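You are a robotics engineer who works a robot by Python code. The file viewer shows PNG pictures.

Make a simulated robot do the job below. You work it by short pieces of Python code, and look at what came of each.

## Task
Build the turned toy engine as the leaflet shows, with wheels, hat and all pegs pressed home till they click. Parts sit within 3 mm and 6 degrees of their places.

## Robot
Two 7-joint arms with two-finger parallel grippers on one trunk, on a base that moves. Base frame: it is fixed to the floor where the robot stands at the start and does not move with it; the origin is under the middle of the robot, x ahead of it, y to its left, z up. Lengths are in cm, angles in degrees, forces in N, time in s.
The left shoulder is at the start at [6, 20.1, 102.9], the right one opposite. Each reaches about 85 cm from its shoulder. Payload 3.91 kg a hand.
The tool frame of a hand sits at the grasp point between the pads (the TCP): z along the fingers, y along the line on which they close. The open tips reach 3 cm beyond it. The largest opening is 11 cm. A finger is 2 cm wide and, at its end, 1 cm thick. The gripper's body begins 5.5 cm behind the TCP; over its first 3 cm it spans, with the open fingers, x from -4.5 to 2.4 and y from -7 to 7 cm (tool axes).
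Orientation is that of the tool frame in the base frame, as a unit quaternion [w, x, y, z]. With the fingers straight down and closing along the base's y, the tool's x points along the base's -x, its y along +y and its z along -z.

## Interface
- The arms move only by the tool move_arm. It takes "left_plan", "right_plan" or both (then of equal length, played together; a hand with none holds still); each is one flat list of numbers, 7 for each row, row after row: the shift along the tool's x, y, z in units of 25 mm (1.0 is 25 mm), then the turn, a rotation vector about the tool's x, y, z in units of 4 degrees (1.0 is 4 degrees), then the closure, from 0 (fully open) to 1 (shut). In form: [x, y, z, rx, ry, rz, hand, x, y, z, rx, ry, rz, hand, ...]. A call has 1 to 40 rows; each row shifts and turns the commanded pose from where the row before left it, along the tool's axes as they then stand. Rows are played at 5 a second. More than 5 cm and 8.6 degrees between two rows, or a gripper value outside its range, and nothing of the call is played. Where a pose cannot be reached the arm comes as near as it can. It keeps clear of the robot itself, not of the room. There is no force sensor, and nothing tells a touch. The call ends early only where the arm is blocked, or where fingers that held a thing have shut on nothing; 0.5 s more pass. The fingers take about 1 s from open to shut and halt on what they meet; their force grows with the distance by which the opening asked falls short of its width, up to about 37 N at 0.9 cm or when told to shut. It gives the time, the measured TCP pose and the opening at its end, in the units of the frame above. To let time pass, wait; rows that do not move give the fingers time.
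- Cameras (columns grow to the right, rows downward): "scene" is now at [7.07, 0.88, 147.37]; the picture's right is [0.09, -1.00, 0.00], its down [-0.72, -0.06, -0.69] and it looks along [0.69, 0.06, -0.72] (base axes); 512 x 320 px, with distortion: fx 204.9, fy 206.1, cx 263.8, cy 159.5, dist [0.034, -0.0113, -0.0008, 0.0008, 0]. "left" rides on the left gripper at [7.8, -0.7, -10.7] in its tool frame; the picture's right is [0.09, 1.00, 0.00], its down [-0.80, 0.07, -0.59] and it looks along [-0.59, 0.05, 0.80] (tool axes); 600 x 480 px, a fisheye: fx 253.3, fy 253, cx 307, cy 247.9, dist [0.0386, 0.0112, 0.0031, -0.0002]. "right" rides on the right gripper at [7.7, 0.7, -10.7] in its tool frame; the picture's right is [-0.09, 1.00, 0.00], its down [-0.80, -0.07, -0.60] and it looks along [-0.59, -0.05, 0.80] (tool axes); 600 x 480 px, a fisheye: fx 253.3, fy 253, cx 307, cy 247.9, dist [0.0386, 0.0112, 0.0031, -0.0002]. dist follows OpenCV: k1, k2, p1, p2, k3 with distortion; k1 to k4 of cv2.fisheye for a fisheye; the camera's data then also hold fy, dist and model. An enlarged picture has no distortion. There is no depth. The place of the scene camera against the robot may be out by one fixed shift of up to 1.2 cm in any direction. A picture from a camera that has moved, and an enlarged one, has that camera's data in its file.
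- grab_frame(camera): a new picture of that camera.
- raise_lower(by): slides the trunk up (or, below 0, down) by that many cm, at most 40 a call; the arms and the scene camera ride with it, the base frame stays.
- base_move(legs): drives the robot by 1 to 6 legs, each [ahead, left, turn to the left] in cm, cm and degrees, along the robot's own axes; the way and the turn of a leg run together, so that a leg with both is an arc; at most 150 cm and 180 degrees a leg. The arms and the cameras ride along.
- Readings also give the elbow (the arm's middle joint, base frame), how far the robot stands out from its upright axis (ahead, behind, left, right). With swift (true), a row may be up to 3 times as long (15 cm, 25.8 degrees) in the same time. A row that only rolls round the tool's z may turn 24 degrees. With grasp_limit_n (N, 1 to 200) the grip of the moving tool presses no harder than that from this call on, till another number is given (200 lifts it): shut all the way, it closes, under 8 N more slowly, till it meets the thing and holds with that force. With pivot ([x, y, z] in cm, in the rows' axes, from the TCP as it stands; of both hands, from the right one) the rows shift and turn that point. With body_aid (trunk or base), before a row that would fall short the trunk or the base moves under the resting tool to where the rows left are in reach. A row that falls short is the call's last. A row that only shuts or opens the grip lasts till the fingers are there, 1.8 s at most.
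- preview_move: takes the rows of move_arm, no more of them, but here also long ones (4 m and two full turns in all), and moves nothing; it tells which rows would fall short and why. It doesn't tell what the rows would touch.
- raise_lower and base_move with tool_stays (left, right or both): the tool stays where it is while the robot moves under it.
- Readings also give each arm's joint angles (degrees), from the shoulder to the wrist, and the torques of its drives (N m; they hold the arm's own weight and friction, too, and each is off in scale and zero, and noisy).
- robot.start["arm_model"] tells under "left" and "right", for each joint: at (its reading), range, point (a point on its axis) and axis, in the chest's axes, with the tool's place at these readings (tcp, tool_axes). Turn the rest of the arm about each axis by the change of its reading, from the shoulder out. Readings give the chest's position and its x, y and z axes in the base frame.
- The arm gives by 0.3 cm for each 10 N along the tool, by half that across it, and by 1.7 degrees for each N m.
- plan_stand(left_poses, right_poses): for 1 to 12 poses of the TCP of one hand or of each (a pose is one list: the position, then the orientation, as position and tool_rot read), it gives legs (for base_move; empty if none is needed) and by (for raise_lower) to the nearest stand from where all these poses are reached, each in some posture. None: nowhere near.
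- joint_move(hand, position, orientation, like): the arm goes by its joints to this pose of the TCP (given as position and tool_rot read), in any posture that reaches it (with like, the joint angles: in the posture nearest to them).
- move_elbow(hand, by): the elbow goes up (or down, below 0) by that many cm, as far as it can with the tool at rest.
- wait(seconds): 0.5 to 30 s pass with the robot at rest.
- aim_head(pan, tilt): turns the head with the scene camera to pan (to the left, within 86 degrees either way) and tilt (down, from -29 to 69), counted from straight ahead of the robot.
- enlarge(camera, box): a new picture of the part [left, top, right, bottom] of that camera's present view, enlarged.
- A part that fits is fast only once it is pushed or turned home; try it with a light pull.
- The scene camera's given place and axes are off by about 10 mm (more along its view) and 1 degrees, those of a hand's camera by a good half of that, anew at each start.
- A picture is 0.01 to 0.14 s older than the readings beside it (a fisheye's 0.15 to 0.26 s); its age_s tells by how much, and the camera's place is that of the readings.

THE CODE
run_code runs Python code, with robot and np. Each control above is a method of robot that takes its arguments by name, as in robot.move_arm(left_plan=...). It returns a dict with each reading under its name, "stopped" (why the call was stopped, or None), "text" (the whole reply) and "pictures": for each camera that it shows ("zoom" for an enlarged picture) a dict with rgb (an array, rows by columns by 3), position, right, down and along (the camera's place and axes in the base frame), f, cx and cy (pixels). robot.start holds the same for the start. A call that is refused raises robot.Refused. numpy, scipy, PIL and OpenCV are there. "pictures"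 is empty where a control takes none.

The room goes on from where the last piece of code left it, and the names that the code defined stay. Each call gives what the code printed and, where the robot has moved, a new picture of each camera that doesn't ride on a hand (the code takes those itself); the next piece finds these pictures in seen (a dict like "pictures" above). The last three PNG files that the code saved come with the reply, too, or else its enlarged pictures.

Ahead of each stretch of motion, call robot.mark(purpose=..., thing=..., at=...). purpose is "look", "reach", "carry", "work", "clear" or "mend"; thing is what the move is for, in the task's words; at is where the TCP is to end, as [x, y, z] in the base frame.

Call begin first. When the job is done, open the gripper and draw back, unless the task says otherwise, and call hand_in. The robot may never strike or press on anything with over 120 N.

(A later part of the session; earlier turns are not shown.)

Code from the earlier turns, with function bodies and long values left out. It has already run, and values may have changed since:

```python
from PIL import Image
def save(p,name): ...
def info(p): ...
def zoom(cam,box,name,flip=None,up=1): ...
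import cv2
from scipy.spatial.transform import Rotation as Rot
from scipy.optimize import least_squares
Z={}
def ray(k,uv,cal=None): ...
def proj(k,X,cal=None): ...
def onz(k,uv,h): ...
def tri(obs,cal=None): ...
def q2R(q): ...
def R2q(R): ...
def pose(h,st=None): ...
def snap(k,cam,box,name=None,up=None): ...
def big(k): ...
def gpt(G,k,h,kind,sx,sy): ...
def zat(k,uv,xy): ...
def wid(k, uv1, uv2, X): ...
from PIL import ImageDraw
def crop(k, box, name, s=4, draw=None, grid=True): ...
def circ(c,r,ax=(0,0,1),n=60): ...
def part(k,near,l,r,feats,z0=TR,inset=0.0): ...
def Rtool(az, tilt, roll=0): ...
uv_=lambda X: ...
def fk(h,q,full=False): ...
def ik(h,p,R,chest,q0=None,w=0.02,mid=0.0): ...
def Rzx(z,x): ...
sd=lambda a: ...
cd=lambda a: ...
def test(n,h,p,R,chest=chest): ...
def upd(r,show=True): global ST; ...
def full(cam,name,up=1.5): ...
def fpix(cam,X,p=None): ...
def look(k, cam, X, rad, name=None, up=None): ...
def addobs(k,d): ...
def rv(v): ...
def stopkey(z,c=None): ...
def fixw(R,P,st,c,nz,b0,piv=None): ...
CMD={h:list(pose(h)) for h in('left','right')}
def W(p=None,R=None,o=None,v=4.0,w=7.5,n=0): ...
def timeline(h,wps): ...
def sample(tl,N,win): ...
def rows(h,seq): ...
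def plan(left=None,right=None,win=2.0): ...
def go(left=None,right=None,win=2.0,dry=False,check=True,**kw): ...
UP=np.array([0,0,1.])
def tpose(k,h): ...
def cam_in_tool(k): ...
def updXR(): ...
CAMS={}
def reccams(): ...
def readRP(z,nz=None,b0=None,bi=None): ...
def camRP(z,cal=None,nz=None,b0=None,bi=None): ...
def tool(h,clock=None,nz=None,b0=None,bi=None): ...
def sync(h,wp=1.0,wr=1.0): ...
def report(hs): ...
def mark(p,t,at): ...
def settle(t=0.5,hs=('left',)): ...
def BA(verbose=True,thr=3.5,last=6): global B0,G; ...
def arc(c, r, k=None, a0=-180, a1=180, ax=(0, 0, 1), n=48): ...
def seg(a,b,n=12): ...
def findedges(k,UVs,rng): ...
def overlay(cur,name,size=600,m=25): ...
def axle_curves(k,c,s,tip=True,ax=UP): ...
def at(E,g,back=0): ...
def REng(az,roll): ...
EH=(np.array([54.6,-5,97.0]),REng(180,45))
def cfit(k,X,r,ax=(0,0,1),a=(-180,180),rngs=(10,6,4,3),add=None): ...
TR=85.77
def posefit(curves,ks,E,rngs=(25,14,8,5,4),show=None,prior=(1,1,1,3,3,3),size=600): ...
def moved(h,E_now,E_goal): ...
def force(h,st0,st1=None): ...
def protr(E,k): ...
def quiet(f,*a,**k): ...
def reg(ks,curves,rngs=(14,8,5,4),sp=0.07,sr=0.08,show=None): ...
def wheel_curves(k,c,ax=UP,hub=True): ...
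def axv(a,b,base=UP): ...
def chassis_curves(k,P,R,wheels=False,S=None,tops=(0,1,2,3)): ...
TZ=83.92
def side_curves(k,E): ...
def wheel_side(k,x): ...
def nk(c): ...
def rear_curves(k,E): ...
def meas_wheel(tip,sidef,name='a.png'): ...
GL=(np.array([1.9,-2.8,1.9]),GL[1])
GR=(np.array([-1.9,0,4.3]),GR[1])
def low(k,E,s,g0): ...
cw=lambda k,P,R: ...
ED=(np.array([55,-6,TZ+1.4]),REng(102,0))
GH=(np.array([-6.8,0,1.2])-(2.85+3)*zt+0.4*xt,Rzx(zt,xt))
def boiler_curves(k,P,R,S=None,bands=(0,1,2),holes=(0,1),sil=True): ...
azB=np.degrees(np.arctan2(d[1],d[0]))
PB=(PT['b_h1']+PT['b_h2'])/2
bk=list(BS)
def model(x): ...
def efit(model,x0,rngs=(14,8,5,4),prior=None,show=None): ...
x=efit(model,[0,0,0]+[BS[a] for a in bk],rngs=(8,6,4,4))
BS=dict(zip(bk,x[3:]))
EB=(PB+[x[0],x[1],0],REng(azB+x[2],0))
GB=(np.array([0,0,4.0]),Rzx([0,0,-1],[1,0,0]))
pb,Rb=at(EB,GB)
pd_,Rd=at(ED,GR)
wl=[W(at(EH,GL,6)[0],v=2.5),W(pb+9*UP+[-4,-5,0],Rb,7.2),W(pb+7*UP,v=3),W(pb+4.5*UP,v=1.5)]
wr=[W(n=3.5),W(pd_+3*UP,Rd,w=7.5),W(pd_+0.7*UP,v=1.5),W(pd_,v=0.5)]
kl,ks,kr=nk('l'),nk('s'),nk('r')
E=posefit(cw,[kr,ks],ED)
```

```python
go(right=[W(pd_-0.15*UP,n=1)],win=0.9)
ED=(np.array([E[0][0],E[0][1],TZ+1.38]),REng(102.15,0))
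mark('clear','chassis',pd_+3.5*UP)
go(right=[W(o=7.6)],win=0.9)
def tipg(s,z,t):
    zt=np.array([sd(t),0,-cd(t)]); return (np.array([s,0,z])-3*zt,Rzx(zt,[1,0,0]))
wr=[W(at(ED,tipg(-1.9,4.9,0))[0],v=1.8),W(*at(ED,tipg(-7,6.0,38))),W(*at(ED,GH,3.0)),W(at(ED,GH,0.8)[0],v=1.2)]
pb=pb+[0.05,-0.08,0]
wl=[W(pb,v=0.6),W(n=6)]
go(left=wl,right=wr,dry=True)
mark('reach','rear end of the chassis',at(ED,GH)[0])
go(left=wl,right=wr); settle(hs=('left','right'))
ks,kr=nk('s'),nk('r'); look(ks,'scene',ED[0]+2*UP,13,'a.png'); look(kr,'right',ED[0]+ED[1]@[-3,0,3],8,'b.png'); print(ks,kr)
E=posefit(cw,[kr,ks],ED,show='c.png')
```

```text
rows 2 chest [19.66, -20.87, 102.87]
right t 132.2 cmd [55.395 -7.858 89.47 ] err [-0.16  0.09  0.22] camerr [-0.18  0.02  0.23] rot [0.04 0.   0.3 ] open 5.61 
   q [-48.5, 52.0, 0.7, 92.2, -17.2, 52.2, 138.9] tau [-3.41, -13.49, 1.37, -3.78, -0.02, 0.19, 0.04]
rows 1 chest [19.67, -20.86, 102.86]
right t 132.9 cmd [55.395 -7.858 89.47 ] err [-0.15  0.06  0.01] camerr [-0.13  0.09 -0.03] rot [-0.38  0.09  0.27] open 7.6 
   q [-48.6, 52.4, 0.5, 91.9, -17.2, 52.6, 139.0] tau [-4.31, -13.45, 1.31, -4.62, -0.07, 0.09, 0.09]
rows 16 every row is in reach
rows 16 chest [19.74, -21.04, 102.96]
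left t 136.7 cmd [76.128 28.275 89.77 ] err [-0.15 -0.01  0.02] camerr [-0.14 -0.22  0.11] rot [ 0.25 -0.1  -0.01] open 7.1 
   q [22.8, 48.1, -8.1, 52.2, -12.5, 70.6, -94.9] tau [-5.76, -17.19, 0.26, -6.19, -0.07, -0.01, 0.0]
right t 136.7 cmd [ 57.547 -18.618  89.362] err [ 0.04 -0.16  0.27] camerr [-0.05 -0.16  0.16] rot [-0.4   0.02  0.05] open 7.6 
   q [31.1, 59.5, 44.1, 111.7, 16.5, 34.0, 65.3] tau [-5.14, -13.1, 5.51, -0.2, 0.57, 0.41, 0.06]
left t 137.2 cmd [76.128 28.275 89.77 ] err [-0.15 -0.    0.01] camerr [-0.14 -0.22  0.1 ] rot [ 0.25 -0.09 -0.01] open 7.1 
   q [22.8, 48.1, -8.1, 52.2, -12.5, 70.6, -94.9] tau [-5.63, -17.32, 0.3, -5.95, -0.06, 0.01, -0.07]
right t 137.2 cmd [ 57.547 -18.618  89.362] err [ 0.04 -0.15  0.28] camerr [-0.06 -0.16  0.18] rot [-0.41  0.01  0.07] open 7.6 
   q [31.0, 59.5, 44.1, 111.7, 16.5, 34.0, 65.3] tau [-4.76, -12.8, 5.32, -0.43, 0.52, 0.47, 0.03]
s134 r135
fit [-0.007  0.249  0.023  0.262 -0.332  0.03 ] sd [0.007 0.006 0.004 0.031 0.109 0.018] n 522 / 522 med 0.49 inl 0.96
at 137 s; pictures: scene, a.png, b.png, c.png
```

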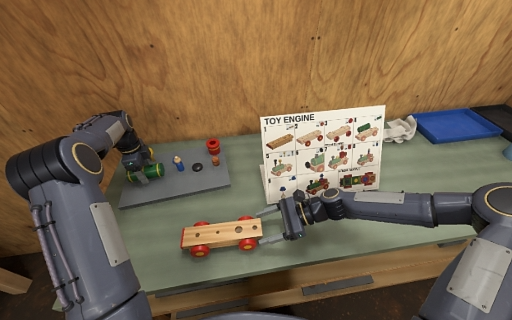

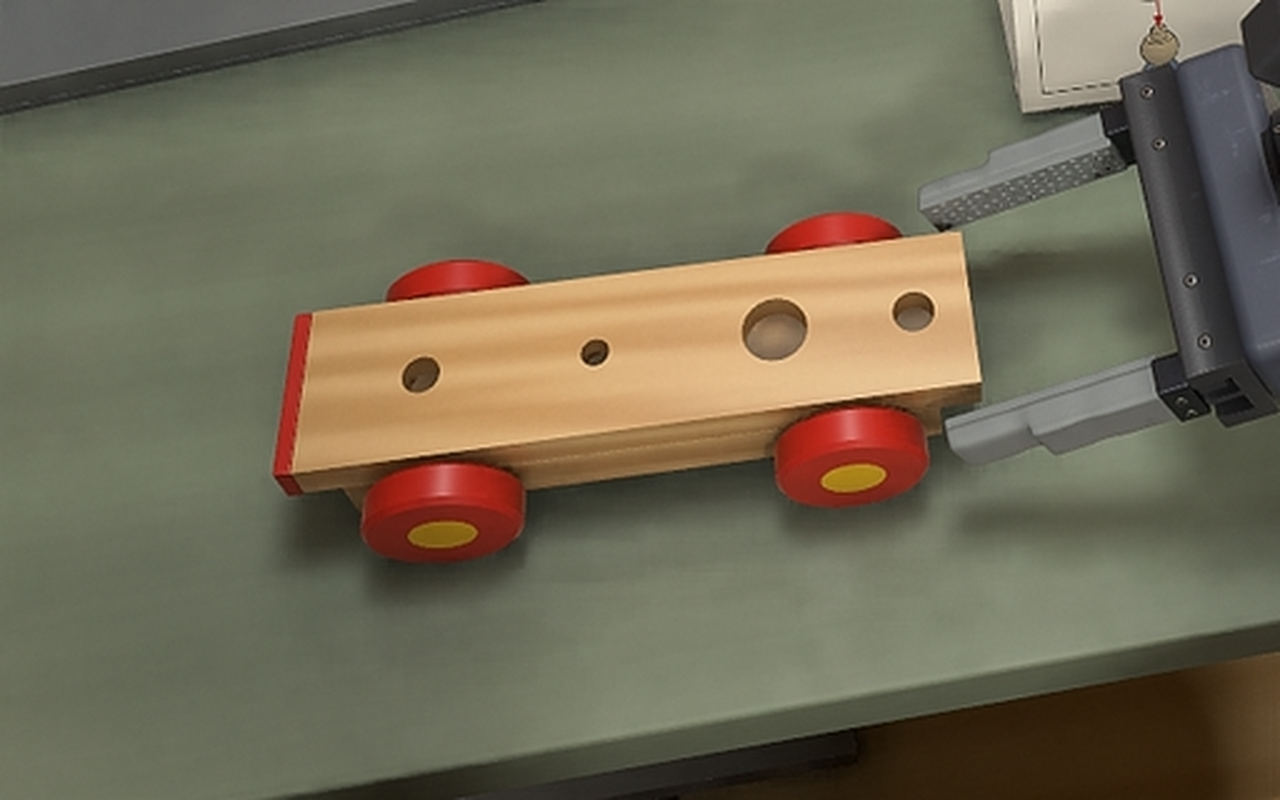

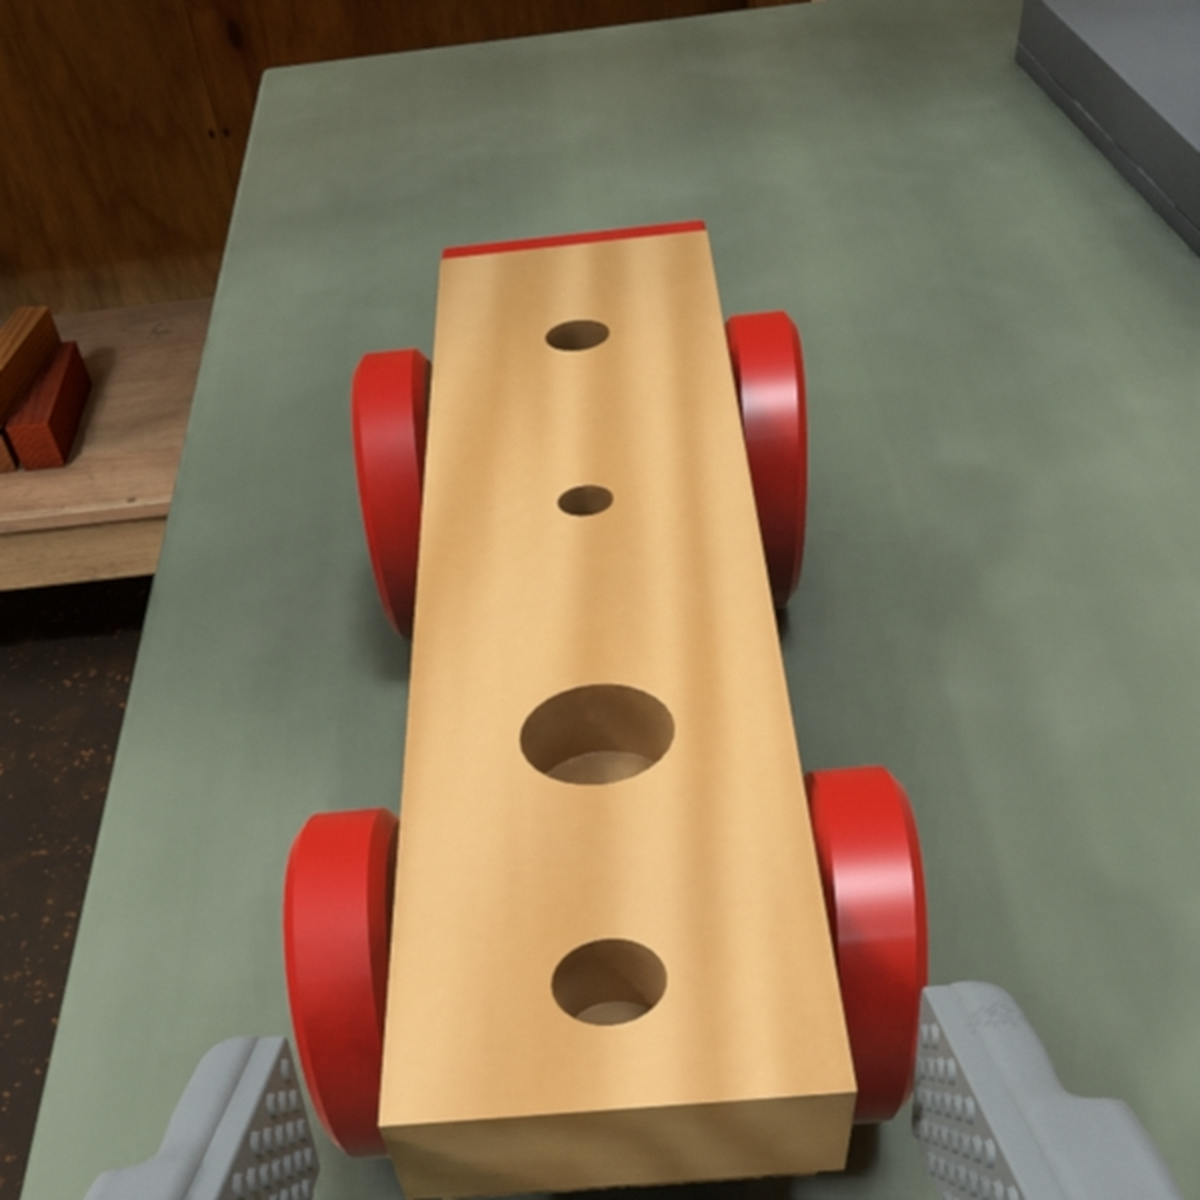

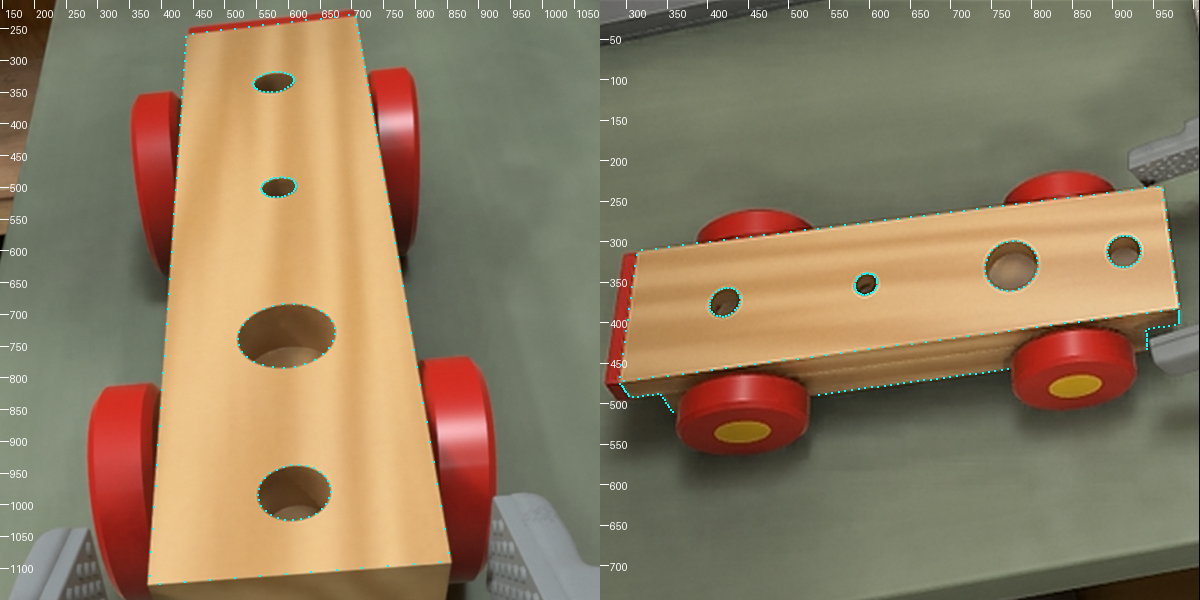

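```python
EN=(E[0].copy(),REng(102.18,0))
ph,Rh=at(EN,GH)
mark('reach','rear end of the chassis',ph)
go(right=[W(ph+[0,0.05,-0.1],Rh,7.0,v=0.8)],win=1)
go(right=[W(o=0)],left=[W(o=0)],win=0.9)
GBo=(np.array([4.4,0,3.8+4.0]),GB[1])
pt,Rt=at(EN,GBo)
mark('carry','boiler',pt)
p0=CMD['left'][0]
go(left=[W(p0+3*UP+[-0.3,0,0],v=2),W(p0+[-6,-6,6.5],v=3.5),W(pt+3*UP,Rt),W(pt+0.5*UP,v=1)]); settle(hs=('left','right'))
def views(cen,rl=7,rr=9,rs=13,cl=None,cr=None,save=True):
    kl,kr,ks=nk('l'),nk('r'),nk('s'); T=lambda c:EN[0]+EN[1]@np.array(c,float)
    look(kl,'left',T(cen if cl is None else cl),rl,'a.png' if save else None); look(kr,'right',T([-3,0,5] if cr is None else cr),rr,'b.png' if save else None); look(ks,'scene',T([0,0,4]),rs,'c.png' if save else None)
    print(kl,kr,ks); return kl,kr,ks
kl,kr,ks=views([6,0,5],7.5)
```

```text
rows 3 chest [19.75, -21.04, 102.96]
right t 138.1 cmd [ 57.39  -17.593  88.986] err [0.   0.06 0.24] camerr [-0.   -0.04  0.12] rot [-0.37  0.04 -0.01] open 7.01 
   q [29.5, 60.8, 43.8, 111.5, 16.7, 32.4, 65.4] tau [-4.9, -12.5, 5.51, -0.24, 0.56, 0.38, 0.03]
rows 1 chest [19.73, -21.05, 102.96]
left t 139.5 cmd [76.128 28.275 89.77 ] err [-0.16  0.02 -0.01] camerr [-0.23 -0.13  0.09] rot [ 0.07  0.18 -0.02] open 5.14 
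   q [22.9, 48.4, -8.1, 51.7, -12.5, 71.1, -94.9] tau [-5.45, -17.88, 0.41, -6.1, -0.01, -0.02, -0.07]
right t 139.5 cmd [ 57.39  -17.593  88.986] err [0.05 0.09 0.23] camerr [0.1  0.06 0.07] rot [-0.15  0.03  0.05] open 5.6 
   q [29.6, 61.1, 43.9, 111.3, 16.8, 32.5, 65.2] tau [-4.82, -12.41, 4.69, -0.16, 0.25, 0.22, 0.01]
rows 16 chest [19.7, -21.02, 102.89]
left t 143.8 cmd [53.914 -1.539 93.623] err [-0.13  0.05  0.07] camerr [-0.07 -0.12  0.07] rot [ 0.16 -0.01  0.14] open 5.14 
   q [-9.8, 11.7, -0.9, 124.7, -26.2, 49.9, -50.4] tau [-2.47, -6.13, 1.07, -4.19, -0.08, -0.08, -0.11]
left t 144.3 cmd [53.914 -1.539 93.623] err [-0.14  0.05  0.06] camerr [-0.07 -0.12  0.07] rot [0.16 0.   0.16] open 5.14 
   q [-9.8, 11.7, -0.9, 124.7, -26.3, 49.9, -50.4] tau [-3.02, -6.25, 1.09, -5.0, -0.04, 0.01, -0.01]
right t 144.3 cmd [ 57.39  -17.593  88.986] err [-0.04 -0.02  0.07] camerr [ 0.08 -0.16  0.12] rot [-0.17 -0.07  0.04] open 5.6 
   q [29.6, 61.1, 43.8, 111.2, 16.7, 32.6, 65.1] tau [-4.42, -12.37, 4.33, -0.24, 0.18, 0.27, 0.01]
l136 r137 s138
at 144 s; pictures: scene, a.png, b.png, c.png
```

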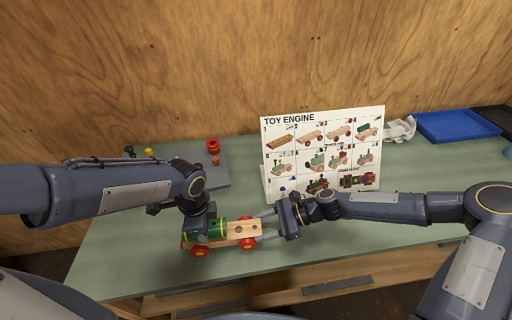

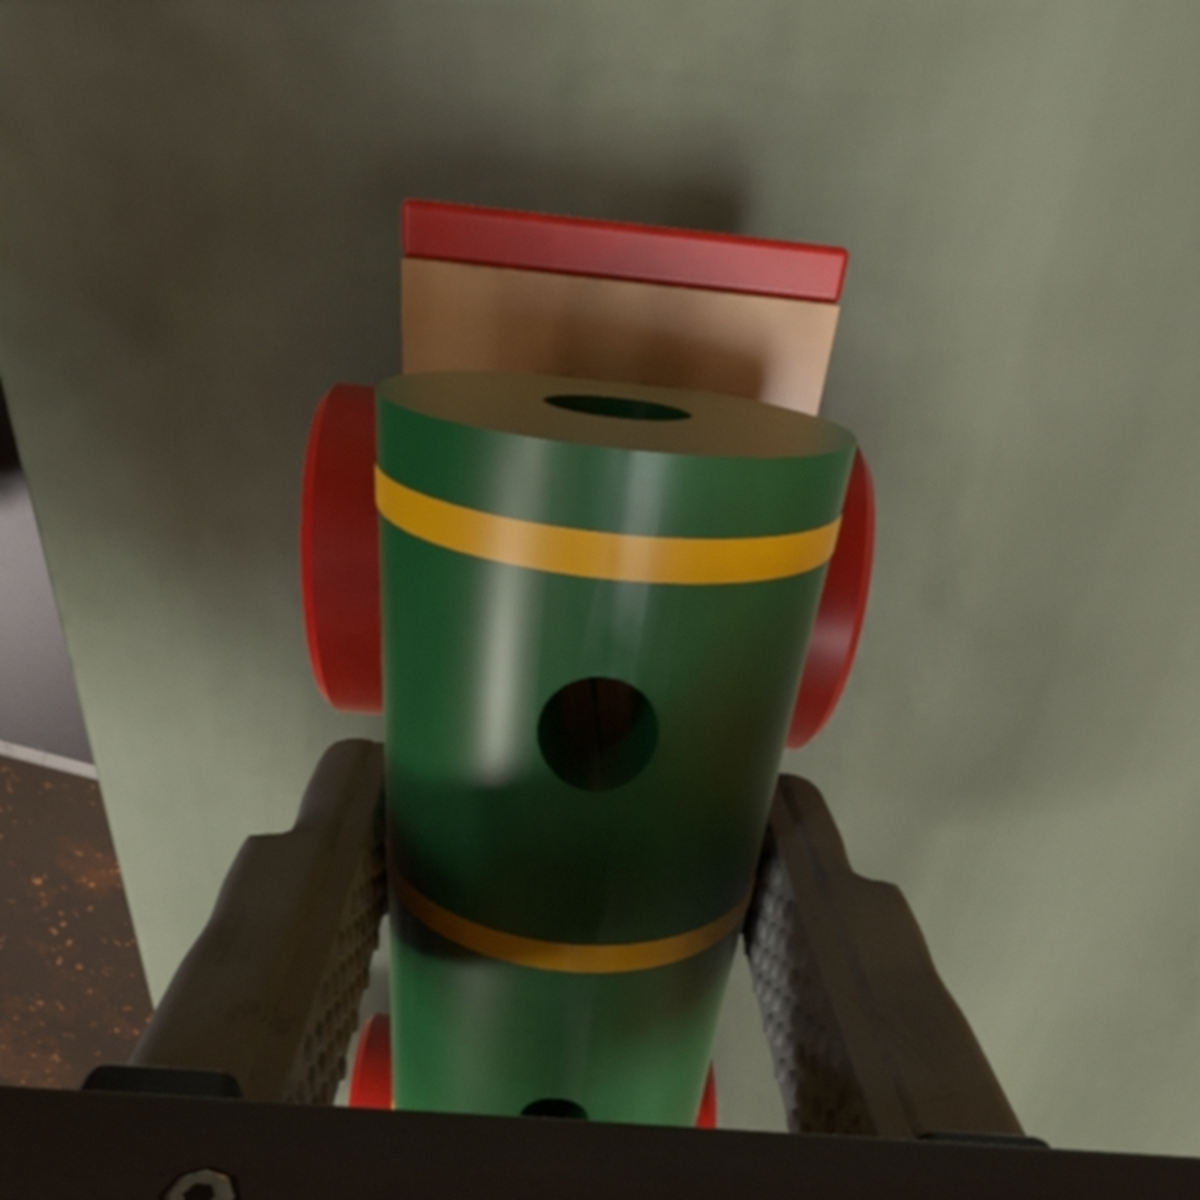

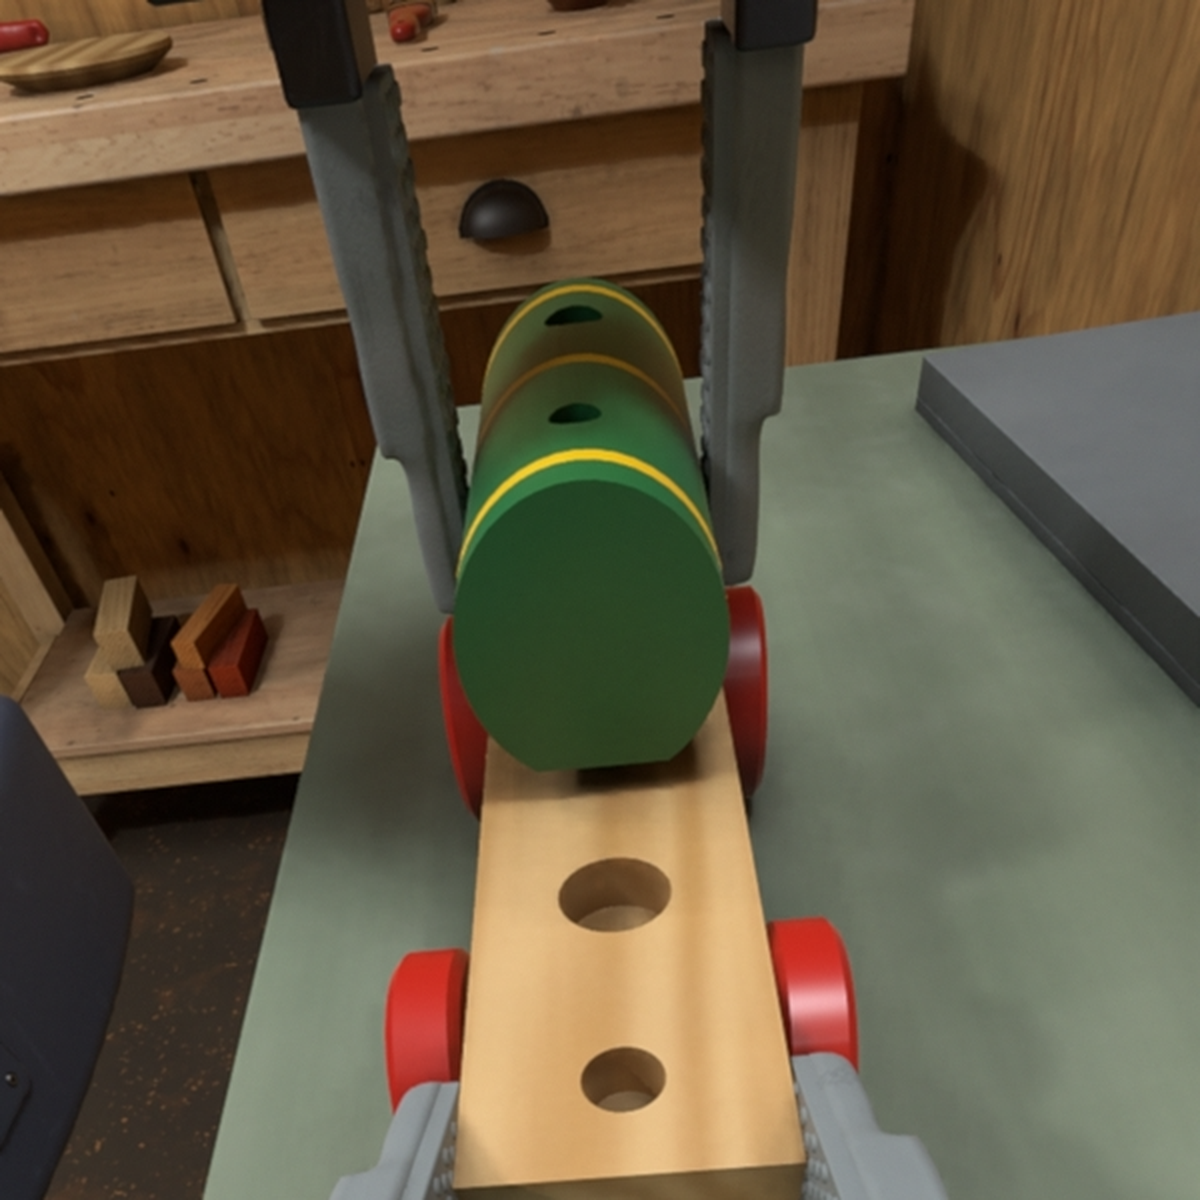

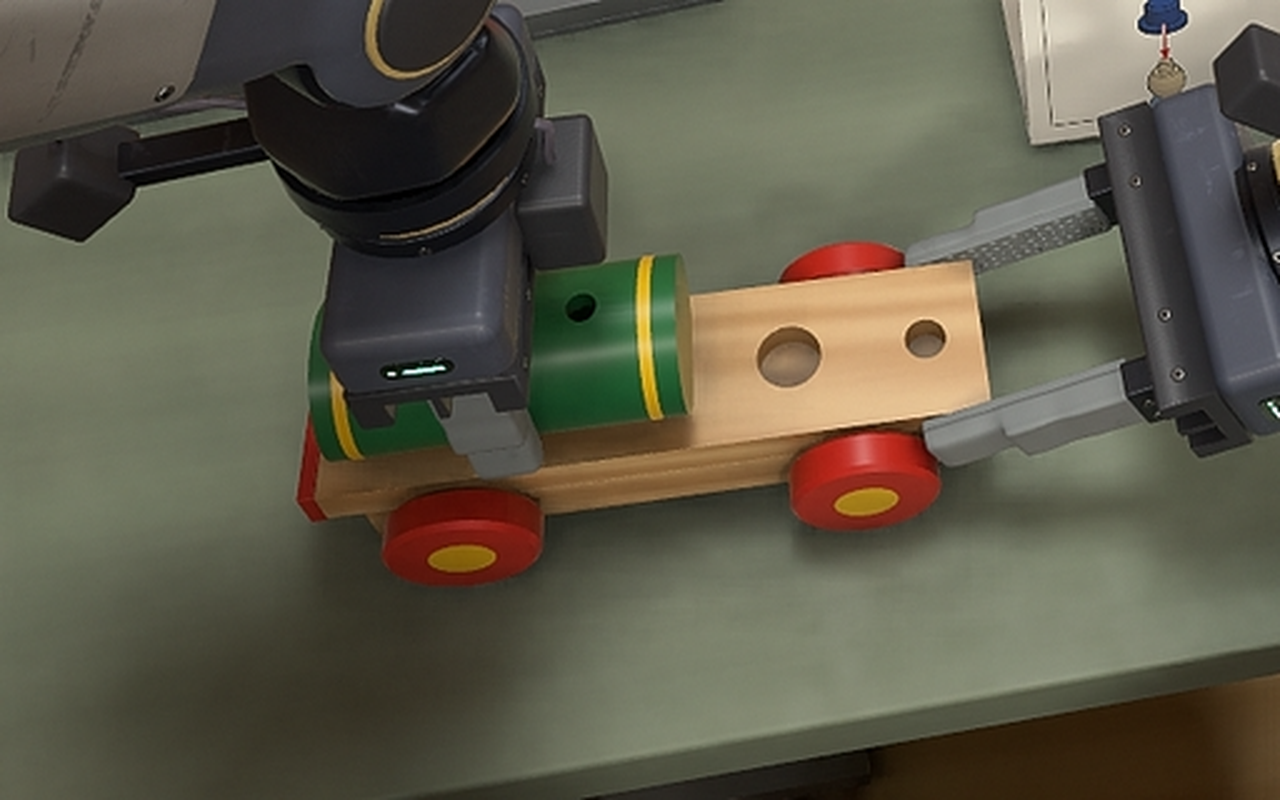

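```python
def box(P,R,lo,hi): return lambda X:(lambda L:((L>lo)&(L<hi)).all(-1))((X-P)@R)
def cyl(c,ax,r,a,b): 
    def f(X):
        D=X-c; t=D@ax; return (t>a)&(t<b)&((D**2).sum(-1)-t*t<r*r)
    return f
def grip_solids(h,st):
    p,R=tool(h,st['clock']); o=st[h+'_opening']/2; m=0.1
    return [box(p,R,[-1-m,o,-5.5],[1+m,o+1.1+m,3+m]),box(p,R,[-1-m,-o-1.1-m,-5.5],[1+m,-o,3+m]),box(p,R,[-1-m,o,-6],[1+m,o+1.6+m,0.6]),box(p,R,[-1-m,-o-1.6-m,-6],[1+m,-o,0.6]),
      box(p,R,[-2.5,-5.8,-10.6],[2.5,5.8,-5.4]),box(p,R,[-4.7,-1.8,-10.6],[0,1.8,-6.3]),cyl(p,R[:,2],3.6,-25,-10.5)]
SOL=[]
def engine_solids(E):
    P,R=E; out=[box(P,R,[-11.35,-2.75,2.25],[11.65,2.75,3.75]),box(P,R,[-9.95,-2.75,0.05],[9.95,2.75,3.75])]
    for s in(6.8,-6.8): out+=[cyl(P+R@[s,0,1.2],R[:,1],2.65,2.9,4.45),cyl(P+R@[s,0,1.2],R[:,1],2.65,-4.3,-2.85)]
    return out
def vis(k,X):
    C=camRP(Z[k])[1]; d=C-X; L=np.linalg.norm(d,axis=1,keepdims=True); t=np.concatenate([np.arange(0.3,6,0.15),np.arange(6,32,0.4)])
    Q=X[:,None]+np.minimum(t[None,:],L-1)[...,None]*(d/L)[:,None]; occ=np.zeros(len(X),bool)
    st=Z[k]['st']; S=SOL+sum([grip_solids(h,st) for h in('left','right') if (h,st['clock']) in CAMS],[])
    for s in S: occ|=s(Q).any(1)
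    return ~occ
def visall(M):
    out=[None]*len(M)
    for k in {k for k,_ in M}:
        I=[i for i,m in enumerate(M) if m[0]==k]; v=vis(k,np.vstack([M[i][1] for i in I])); o=0
        for i in I: out[i]=v[o:o+len(M[i][1])]; o+=len(M[i][1])
    return out
def efit(model,x0,rngs=(14,8,5,4),prior=None,show=None):
    x=np.array(x0,float); x0=x.copy()
    for rng in rngs:
        M=model(x); E=[findedges(k,proj(k,X),rng) for k,X in M]; E=[(e[0],e[1],e[2]&v) for e,v in zip(E,visall(M))]
        shp=[len(e[2]) for e in E]; nr=sum(e[2].sum() for e in E)
        def f(x,pr=True):
            M=model(x)
            if [len(X) for k,X in M]!=shp: r=[np.full(nr,30.)]
            else: r=[(((proj(k,X)-e[0])*e[1]).sum(1))[e[2]] for (k,X),e in zip(M,E) if e[2].any()]
            if prior is not None and pr: r.append((x-x0)/prior)
            return np.concatenate(r)
        xs=x.copy(); s=least_squares(lambda d:f(xs+d),np.zeros(len(x)),loss='cauchy',f_scale=max(1.0,rng/4)); x=xs+s.x
    r=f(x,False); sdv=np.sqrt(np.diag(np.linalg.pinv(s.jac.T@s.jac)))
    print('fit',x,'sd',sdv,'n',len(r),'/',sum(shp),'med %.2f inl %.2f'%(np.median(abs(r)),np.mean(abs(r)<2)))
    if show: overlay(model(x),show)
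    return x
_ov=overlay
def overlay(cur,name,size=600,m=25):
    out=[]
    for (k,X),v in zip(cur,visall(cur)):
        uv=proj(k,X); H,W_=Z[k]['rgb'].shape[:2]; v=v&(uv>0).all(1)&(uv[:,0]<W_*Z[k]['up'])&(uv[:,1]<H*Z[k]['up'])
        if v.any(): out.append((k,X[v]))
    _ov(out,name,size,m)
def boiler_solid(E): return cyl(E[0]+E[1]@[0,0,2.2],E[1][:,0],2.56,-5.85,5.55)
def rel(E,F): return (F[0]-E[0])@E[1],np.degrees(Rot.from_matrix(E[1].T@F[1]).as_rotvec())
def regall(ks,refit=True):
    global EN
    if refit: EN=posefit(cw,ks,EN,rngs=(20,12,8,5))
    for k in ks: reg(k,lambda k:cw(k,*EN),rngs=(16,8,5,4))
def meas_boiler(ks,h,name='a.png'):
    E0=(EN[0]+EN[1]@[4.4,0,3.8+h],EN[1]); SOL[:]=engine_solids(EN)+[boiler_solid(E0)]
    regall(ks)
    E=posefit(boiler_curves,ks,E0); print('boiler in engine',*rel(EN,E))
    overlay(sum([cw(k,*EN)+boiler_curves(k,*E) for k in ks],[]),name); return E
Eb=meas_boiler([kl,kr,ks],0.5)
```

```text
fit [ 0.03  -0.017 -0.027  0.394 -0.318  0.245] sd [0.008 0.008 0.008 0.062 0.128 0.027] n 315 / 746 med 0.49 inl 0.95
reg ['l136'] fit [-0.006  0.048  0.081  0.002  0.002 -0.   ] sd [0.008 0.006 0.032 0.02  0.02  0.02 ] n 18 / 224 med 0.02 inl 1.00
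reg ['r137'] fit [ 0.001  0.061 -0.061  0.004 -0.001  0.092] sd [0.01  0.012 0.014 0.021 0.02  0.043] n 119 / 224 med 0.44 inl 1.00
reg ['s138'] fit [-0.002 -0.011  0.007 -0.003  0.002 -0.017] sd [0.015 0.021 0.018 0.017 0.013 0.028] n 177 / 298 med 0.02 inl 0.99
fit [-0.117  0.015  0.127 -0.008  0.17   0.19 ] sd [0.007 0.003 0.002 0.039 0.131 0.028] n 570 / 804 med 1.02 inl 0.78
boiler in engine [4.487 0.087 4.43 ] [ 0.562  0.289 -0.055]
at 144 s; pictures: a.png
```

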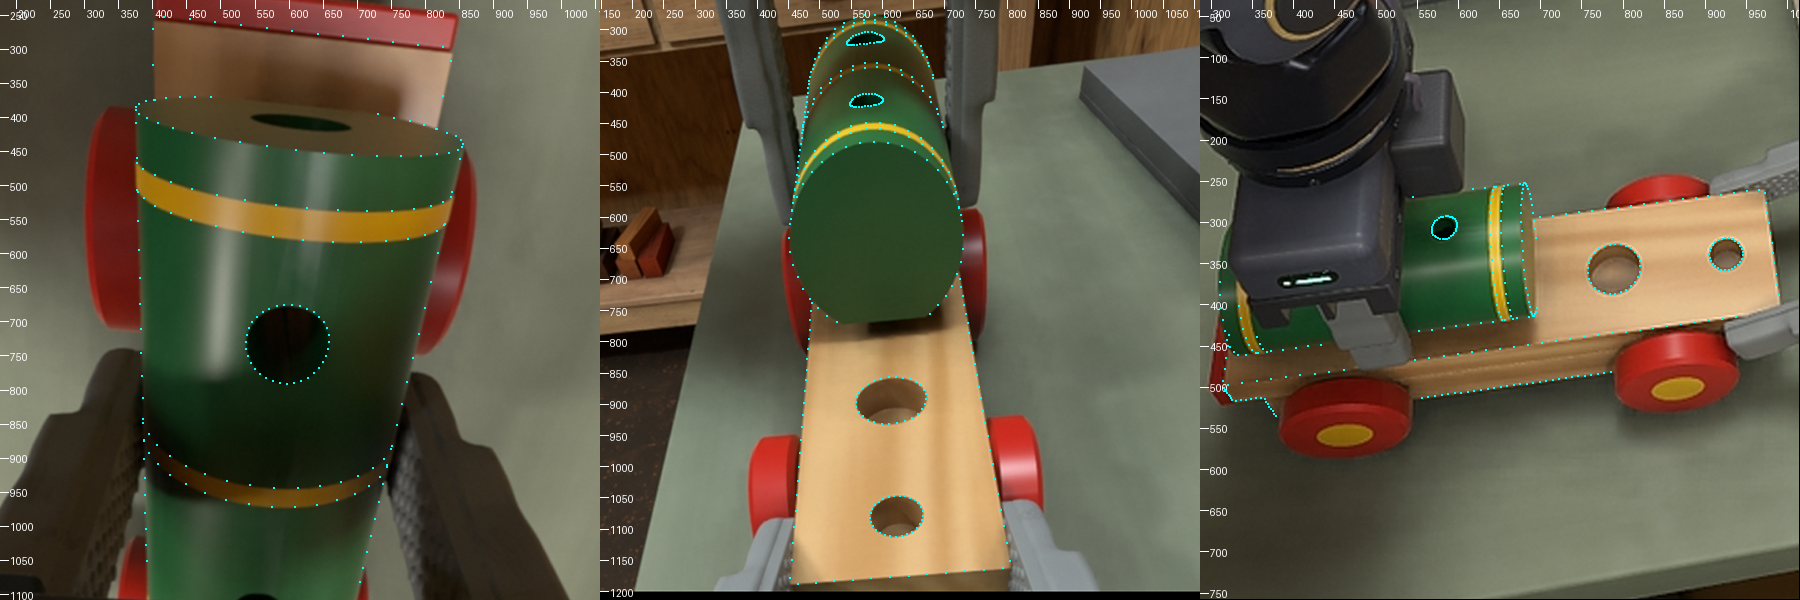

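```python
p=CMD['left'][0]+EN[1]@[-0.085,-0.07,0]
mark('carry','boiler',p-0.7*UP)
go(left=[W(p-0.3*UP,n=1),W(p-0.68*UP,n=1.1)],win=0.9); settle()
ks=views([6,0,5],7.5,save=False); Eb=meas_boiler(ks,0.0)
```

```text
rows 3 chest [19.7, -21.02, 102.9]
left t 145.2 cmd [54.001 -1.607 92.943] err [-0.    0.04  0.16] camerr [-0.05 -0.03 -0.04] rot [0.22 0.02 0.11] open 5.14 
   q [-9.6, 12.8, -1.2, 124.9, -26.8, 48.5, -50.0] tau [-2.33, -6.61, 0.87, -4.42, 0.11, -0.13, -0.07]
left t 145.7 cmd [54.001 -1.607 92.943] err [-0.    0.04  0.16] camerr [-0.06 -0.03 -0.05] rot [ 0.24 -0.    0.13] open 5.14 
   q [-9.6, 12.8, -1.2, 124.9, -26.9, 48.5, -50.0] tau [-2.67, -6.6, 0.86, -4.37, -0.05, 0.02, -0.05]
l139 r140 s141
fit [-0.014  0.015 -0.003  0.022  0.097  0.02 ] sd [0.008 0.006 0.008 0.063 0.123 0.031] n 314 / 746 med 0.46 inl 0.92
reg ['l139'] fit [-0.009  0.073  0.233  0.001  0.002  0.002] sd [0.009 0.006 0.04  0.02  0.02  0.02 ] n 17 / 224 med 0.06 inl 1.00
reg ['r140'] fit [ 0.006  0.067 -0.07   0.006 -0.001  0.125] sd [0.01  0.012 0.015 0.023 0.02  0.045] n 117 / 224 med 0.45 inl 0.99
reg ['s141'] fit [-0.001 -0.012  0.008 -0.004 -0.    -0.014] sd [0.014 0.022 0.019 0.018 0.013 0.026] n 179 / 298 med 0.01 inl 0.98
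fit [-0.002  0.109 -0.052 -0.312  0.504 -0.072] sd [0.007 0.003 0.002 0.038 0.119 0.029] n 544 / 804 med 0.93 inl 0.90
boiler in engine [ 4.492 -0.028  3.747] [ 0.469  0.239 -0.093]
at 146 s; pictures: scene, a.png
```

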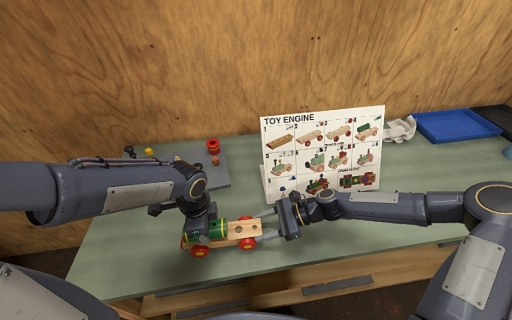

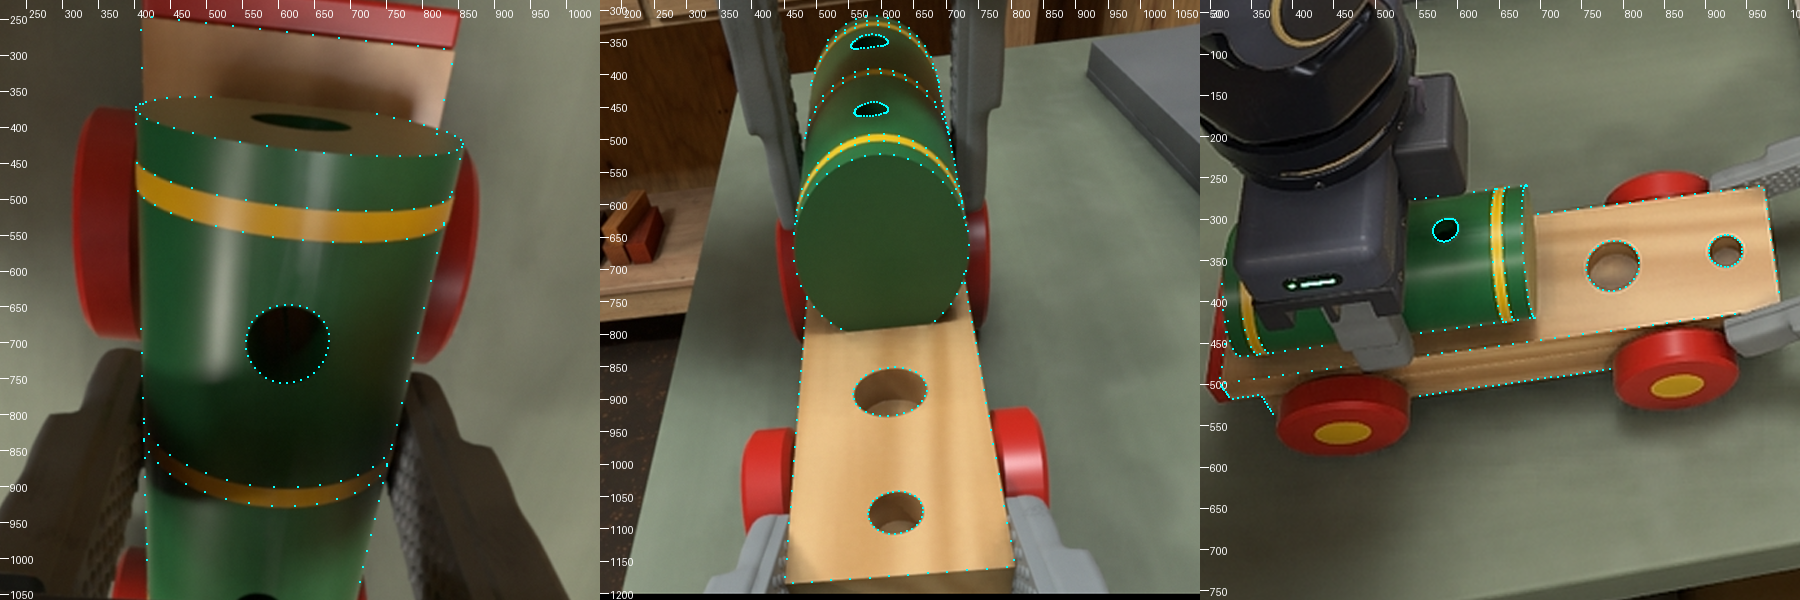

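```python
def flatfit(ks):
    f=lambda x:(EN[0]+EN[1]@[x[0],x[1],3.8],EN[1]@rv([0,0,x[2]]))
    return efit(lambda x:sum([boiler_curves(k,*f(x)) for k in ks],[]),[4.45,0,0],rngs=(10,6,4,4))
for k in ks: flatfit([k])
```

```text
fit [ 4.527 -0.046 -0.123] sd [0.002 0.004 0.053] n 176 / 268 med 0.56 inl 0.89
fit [ 4.37  -0.029  0.207] sd [0.013 0.004 0.055] n 268 / 268 med 1.39 inl 0.73
fit [ 4.529 -0.06  -0.326] sd [0.005 0.009 0.118] n 129 / 268 med 0.48 inl 0.96
at 146 s; pictures: none, as the robot has not moved
```

```python
p=CMD['left'][0]+EN[1]@[-0.14,0.04,0]
go(left=[W(p,n=1)],win=0.9); settle()
ks=views([6,0,5],7.5,save=False); Eb=quiet(meas_boiler,ks,0.0); print(rel(EN,Eb))
for k in ks: flatfit([k])
```

```text
rows 2 chest [19.69, -21.02, 102.89]
left t 146.3 cmd [53.992 -1.753 92.942] err [-0.03  0.02  0.14] camerr [-0.19 -0.07  0.09] rot [ 0.2  -0.15  0.09] open 5.14 
   q [-9.9, 12.8, -1.0, 125.1, -27.0, 48.4, -49.4] tau [-3.12, -5.41, 1.33, -3.75, 0.07, 0.02, -0.09]
left t 146.8 cmd [53.992 -1.753 92.942] err [-0.04 -0.    0.14] camerr [-0.2  -0.09  0.08] rot [ 0.11 -0.13  0.07] open 5.14 
   q [-9.9, 12.8, -1.0, 125.1, -26.9, 48.4, -49.5] tau [-2.92, -5.82, 1.03, -4.16, -0.07, 0.13, 0.1]
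l142 r143 s144
(array([4.306, 0.085, 3.738]), array([ 0.288,  0.31 , -0.123]))
fit [ 4.351  0.092 -0.263] sd [0.002 0.004 0.054] n 155 / 268 med 0.55 inl 0.90
fit [ 4.199  0.039 -0.297] sd [0.011 0.005 0.058] n 248 / 268 med 1.49 inl 0.63
fit [ 4.343  0.049 -0.312] sd [0.004 0.009 0.11 ] n 142 / 268 med 0.48 inl 0.98
at 147 s; pictures: scene, a.png
```

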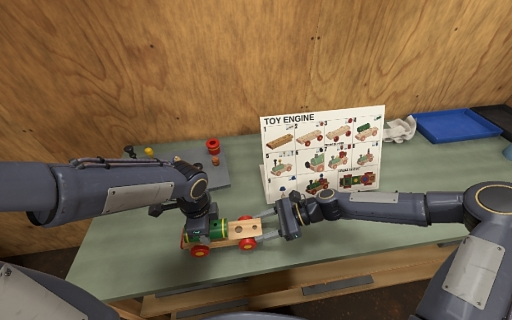

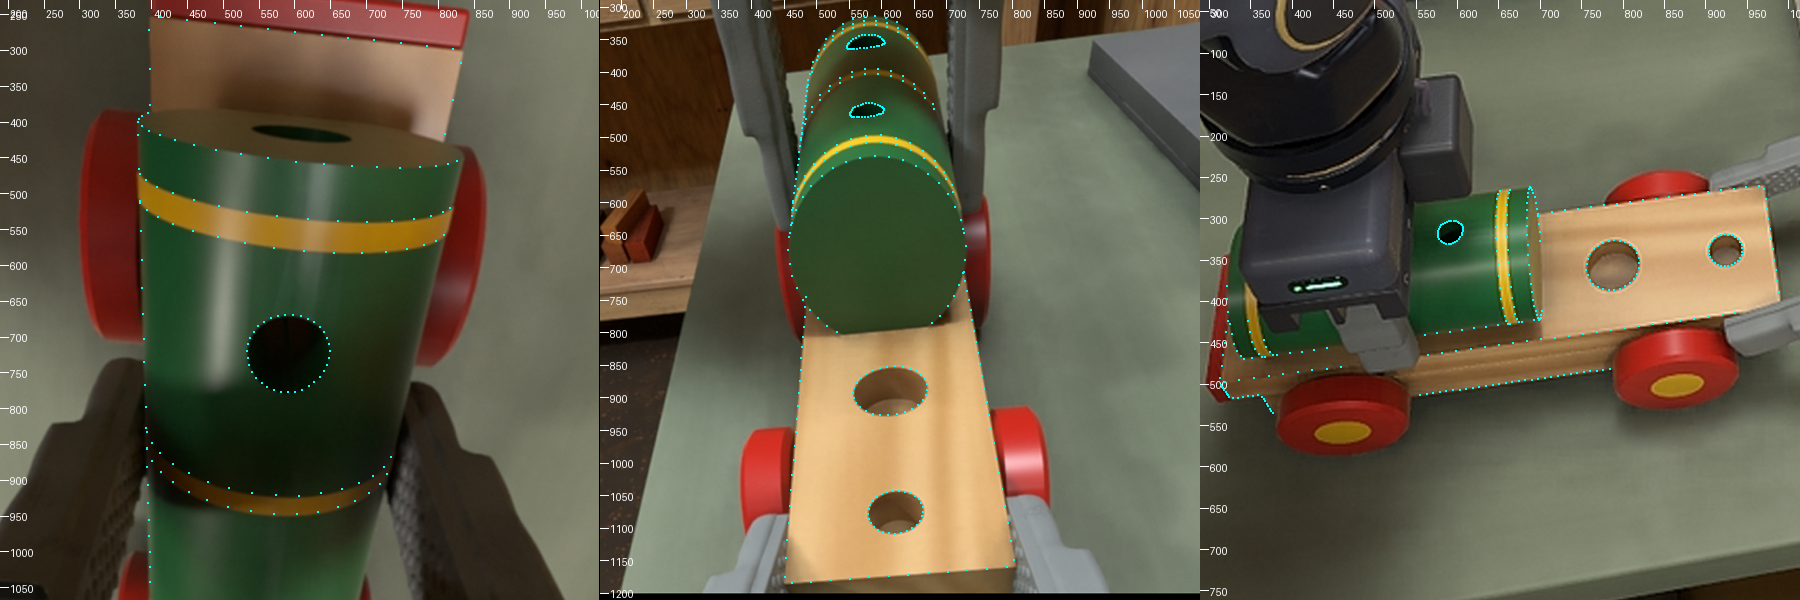

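```python
def rect(k,c,name=None,w=3,h0=-0.5,h1=11,s=80,ax=UP):
    # view warped onto the plane through the axis, facing the camera
    C=camRP(Z[k])[1]; b=np.cross(ax,C-c); b/=np.linalg.norm(b)
    u,v=np.meshgrid(np.arange(-w,w,1/s),np.arange(h1,h0,-1/s)); uv=proj(k,c+u[...,None]*b+v[...,None]*ax)/Z[k]['up']-0.5
    a=cv2.remap(Z[k]['rgb'],uv[...,0].astype(np.float32),uv[...,1].astype(np.float32),cv2.INTER_CUBIC); a=(255*(a/255)**0.65).astype(np.uint8)
    im=Image.fromarray(a); d=ImageDraw.Draw(im)
    for h in range(int(np.ceil(h0)),int(h1)+1): y=(h1-h)*s; d.line([(0,y),(12,y)],fill='white'); d.text((14,y-5),str(h),fill='white'); d.line([(w*s-3,y),(w*s+3,y)],fill='cyan')
    return im
def row(ims,name):
    im=Image.new('RGB',(sum(i.width for i in ims),max(i.height for i in ims))); o=0
    for i in ims: im.paste(i,(o,0)); o+=i.width
    im.save(name)
cC=np.array([82.066,35.369,TR]); cD=np.array([84.08,29.706,TR])
SOL[:]=[]
reg('l131',lambda k:boiler_curves(k,*EB))
row([rect(k,cC,w=2.5) for k in('s13','s1','l131')],'a.png'); row([rect(k,cD,w=2.5,h1=9) for k in('s13','s1','l131','l119')],'b.png')
kr=nk('r'); look(kr,'right',[83,32,91],7,'c.png'); print(kr)
```

```text
reg ['l131'] fit [ 0.081  0.153 -0.036 -0.003 -0.004  0.007] sd [0.008 0.006 0.009 0.02  0.021 0.021] n 268 / 268 med 0.92 inl 0.90
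r145
at 147 s; pictures: a.png, b.png, c.png
```

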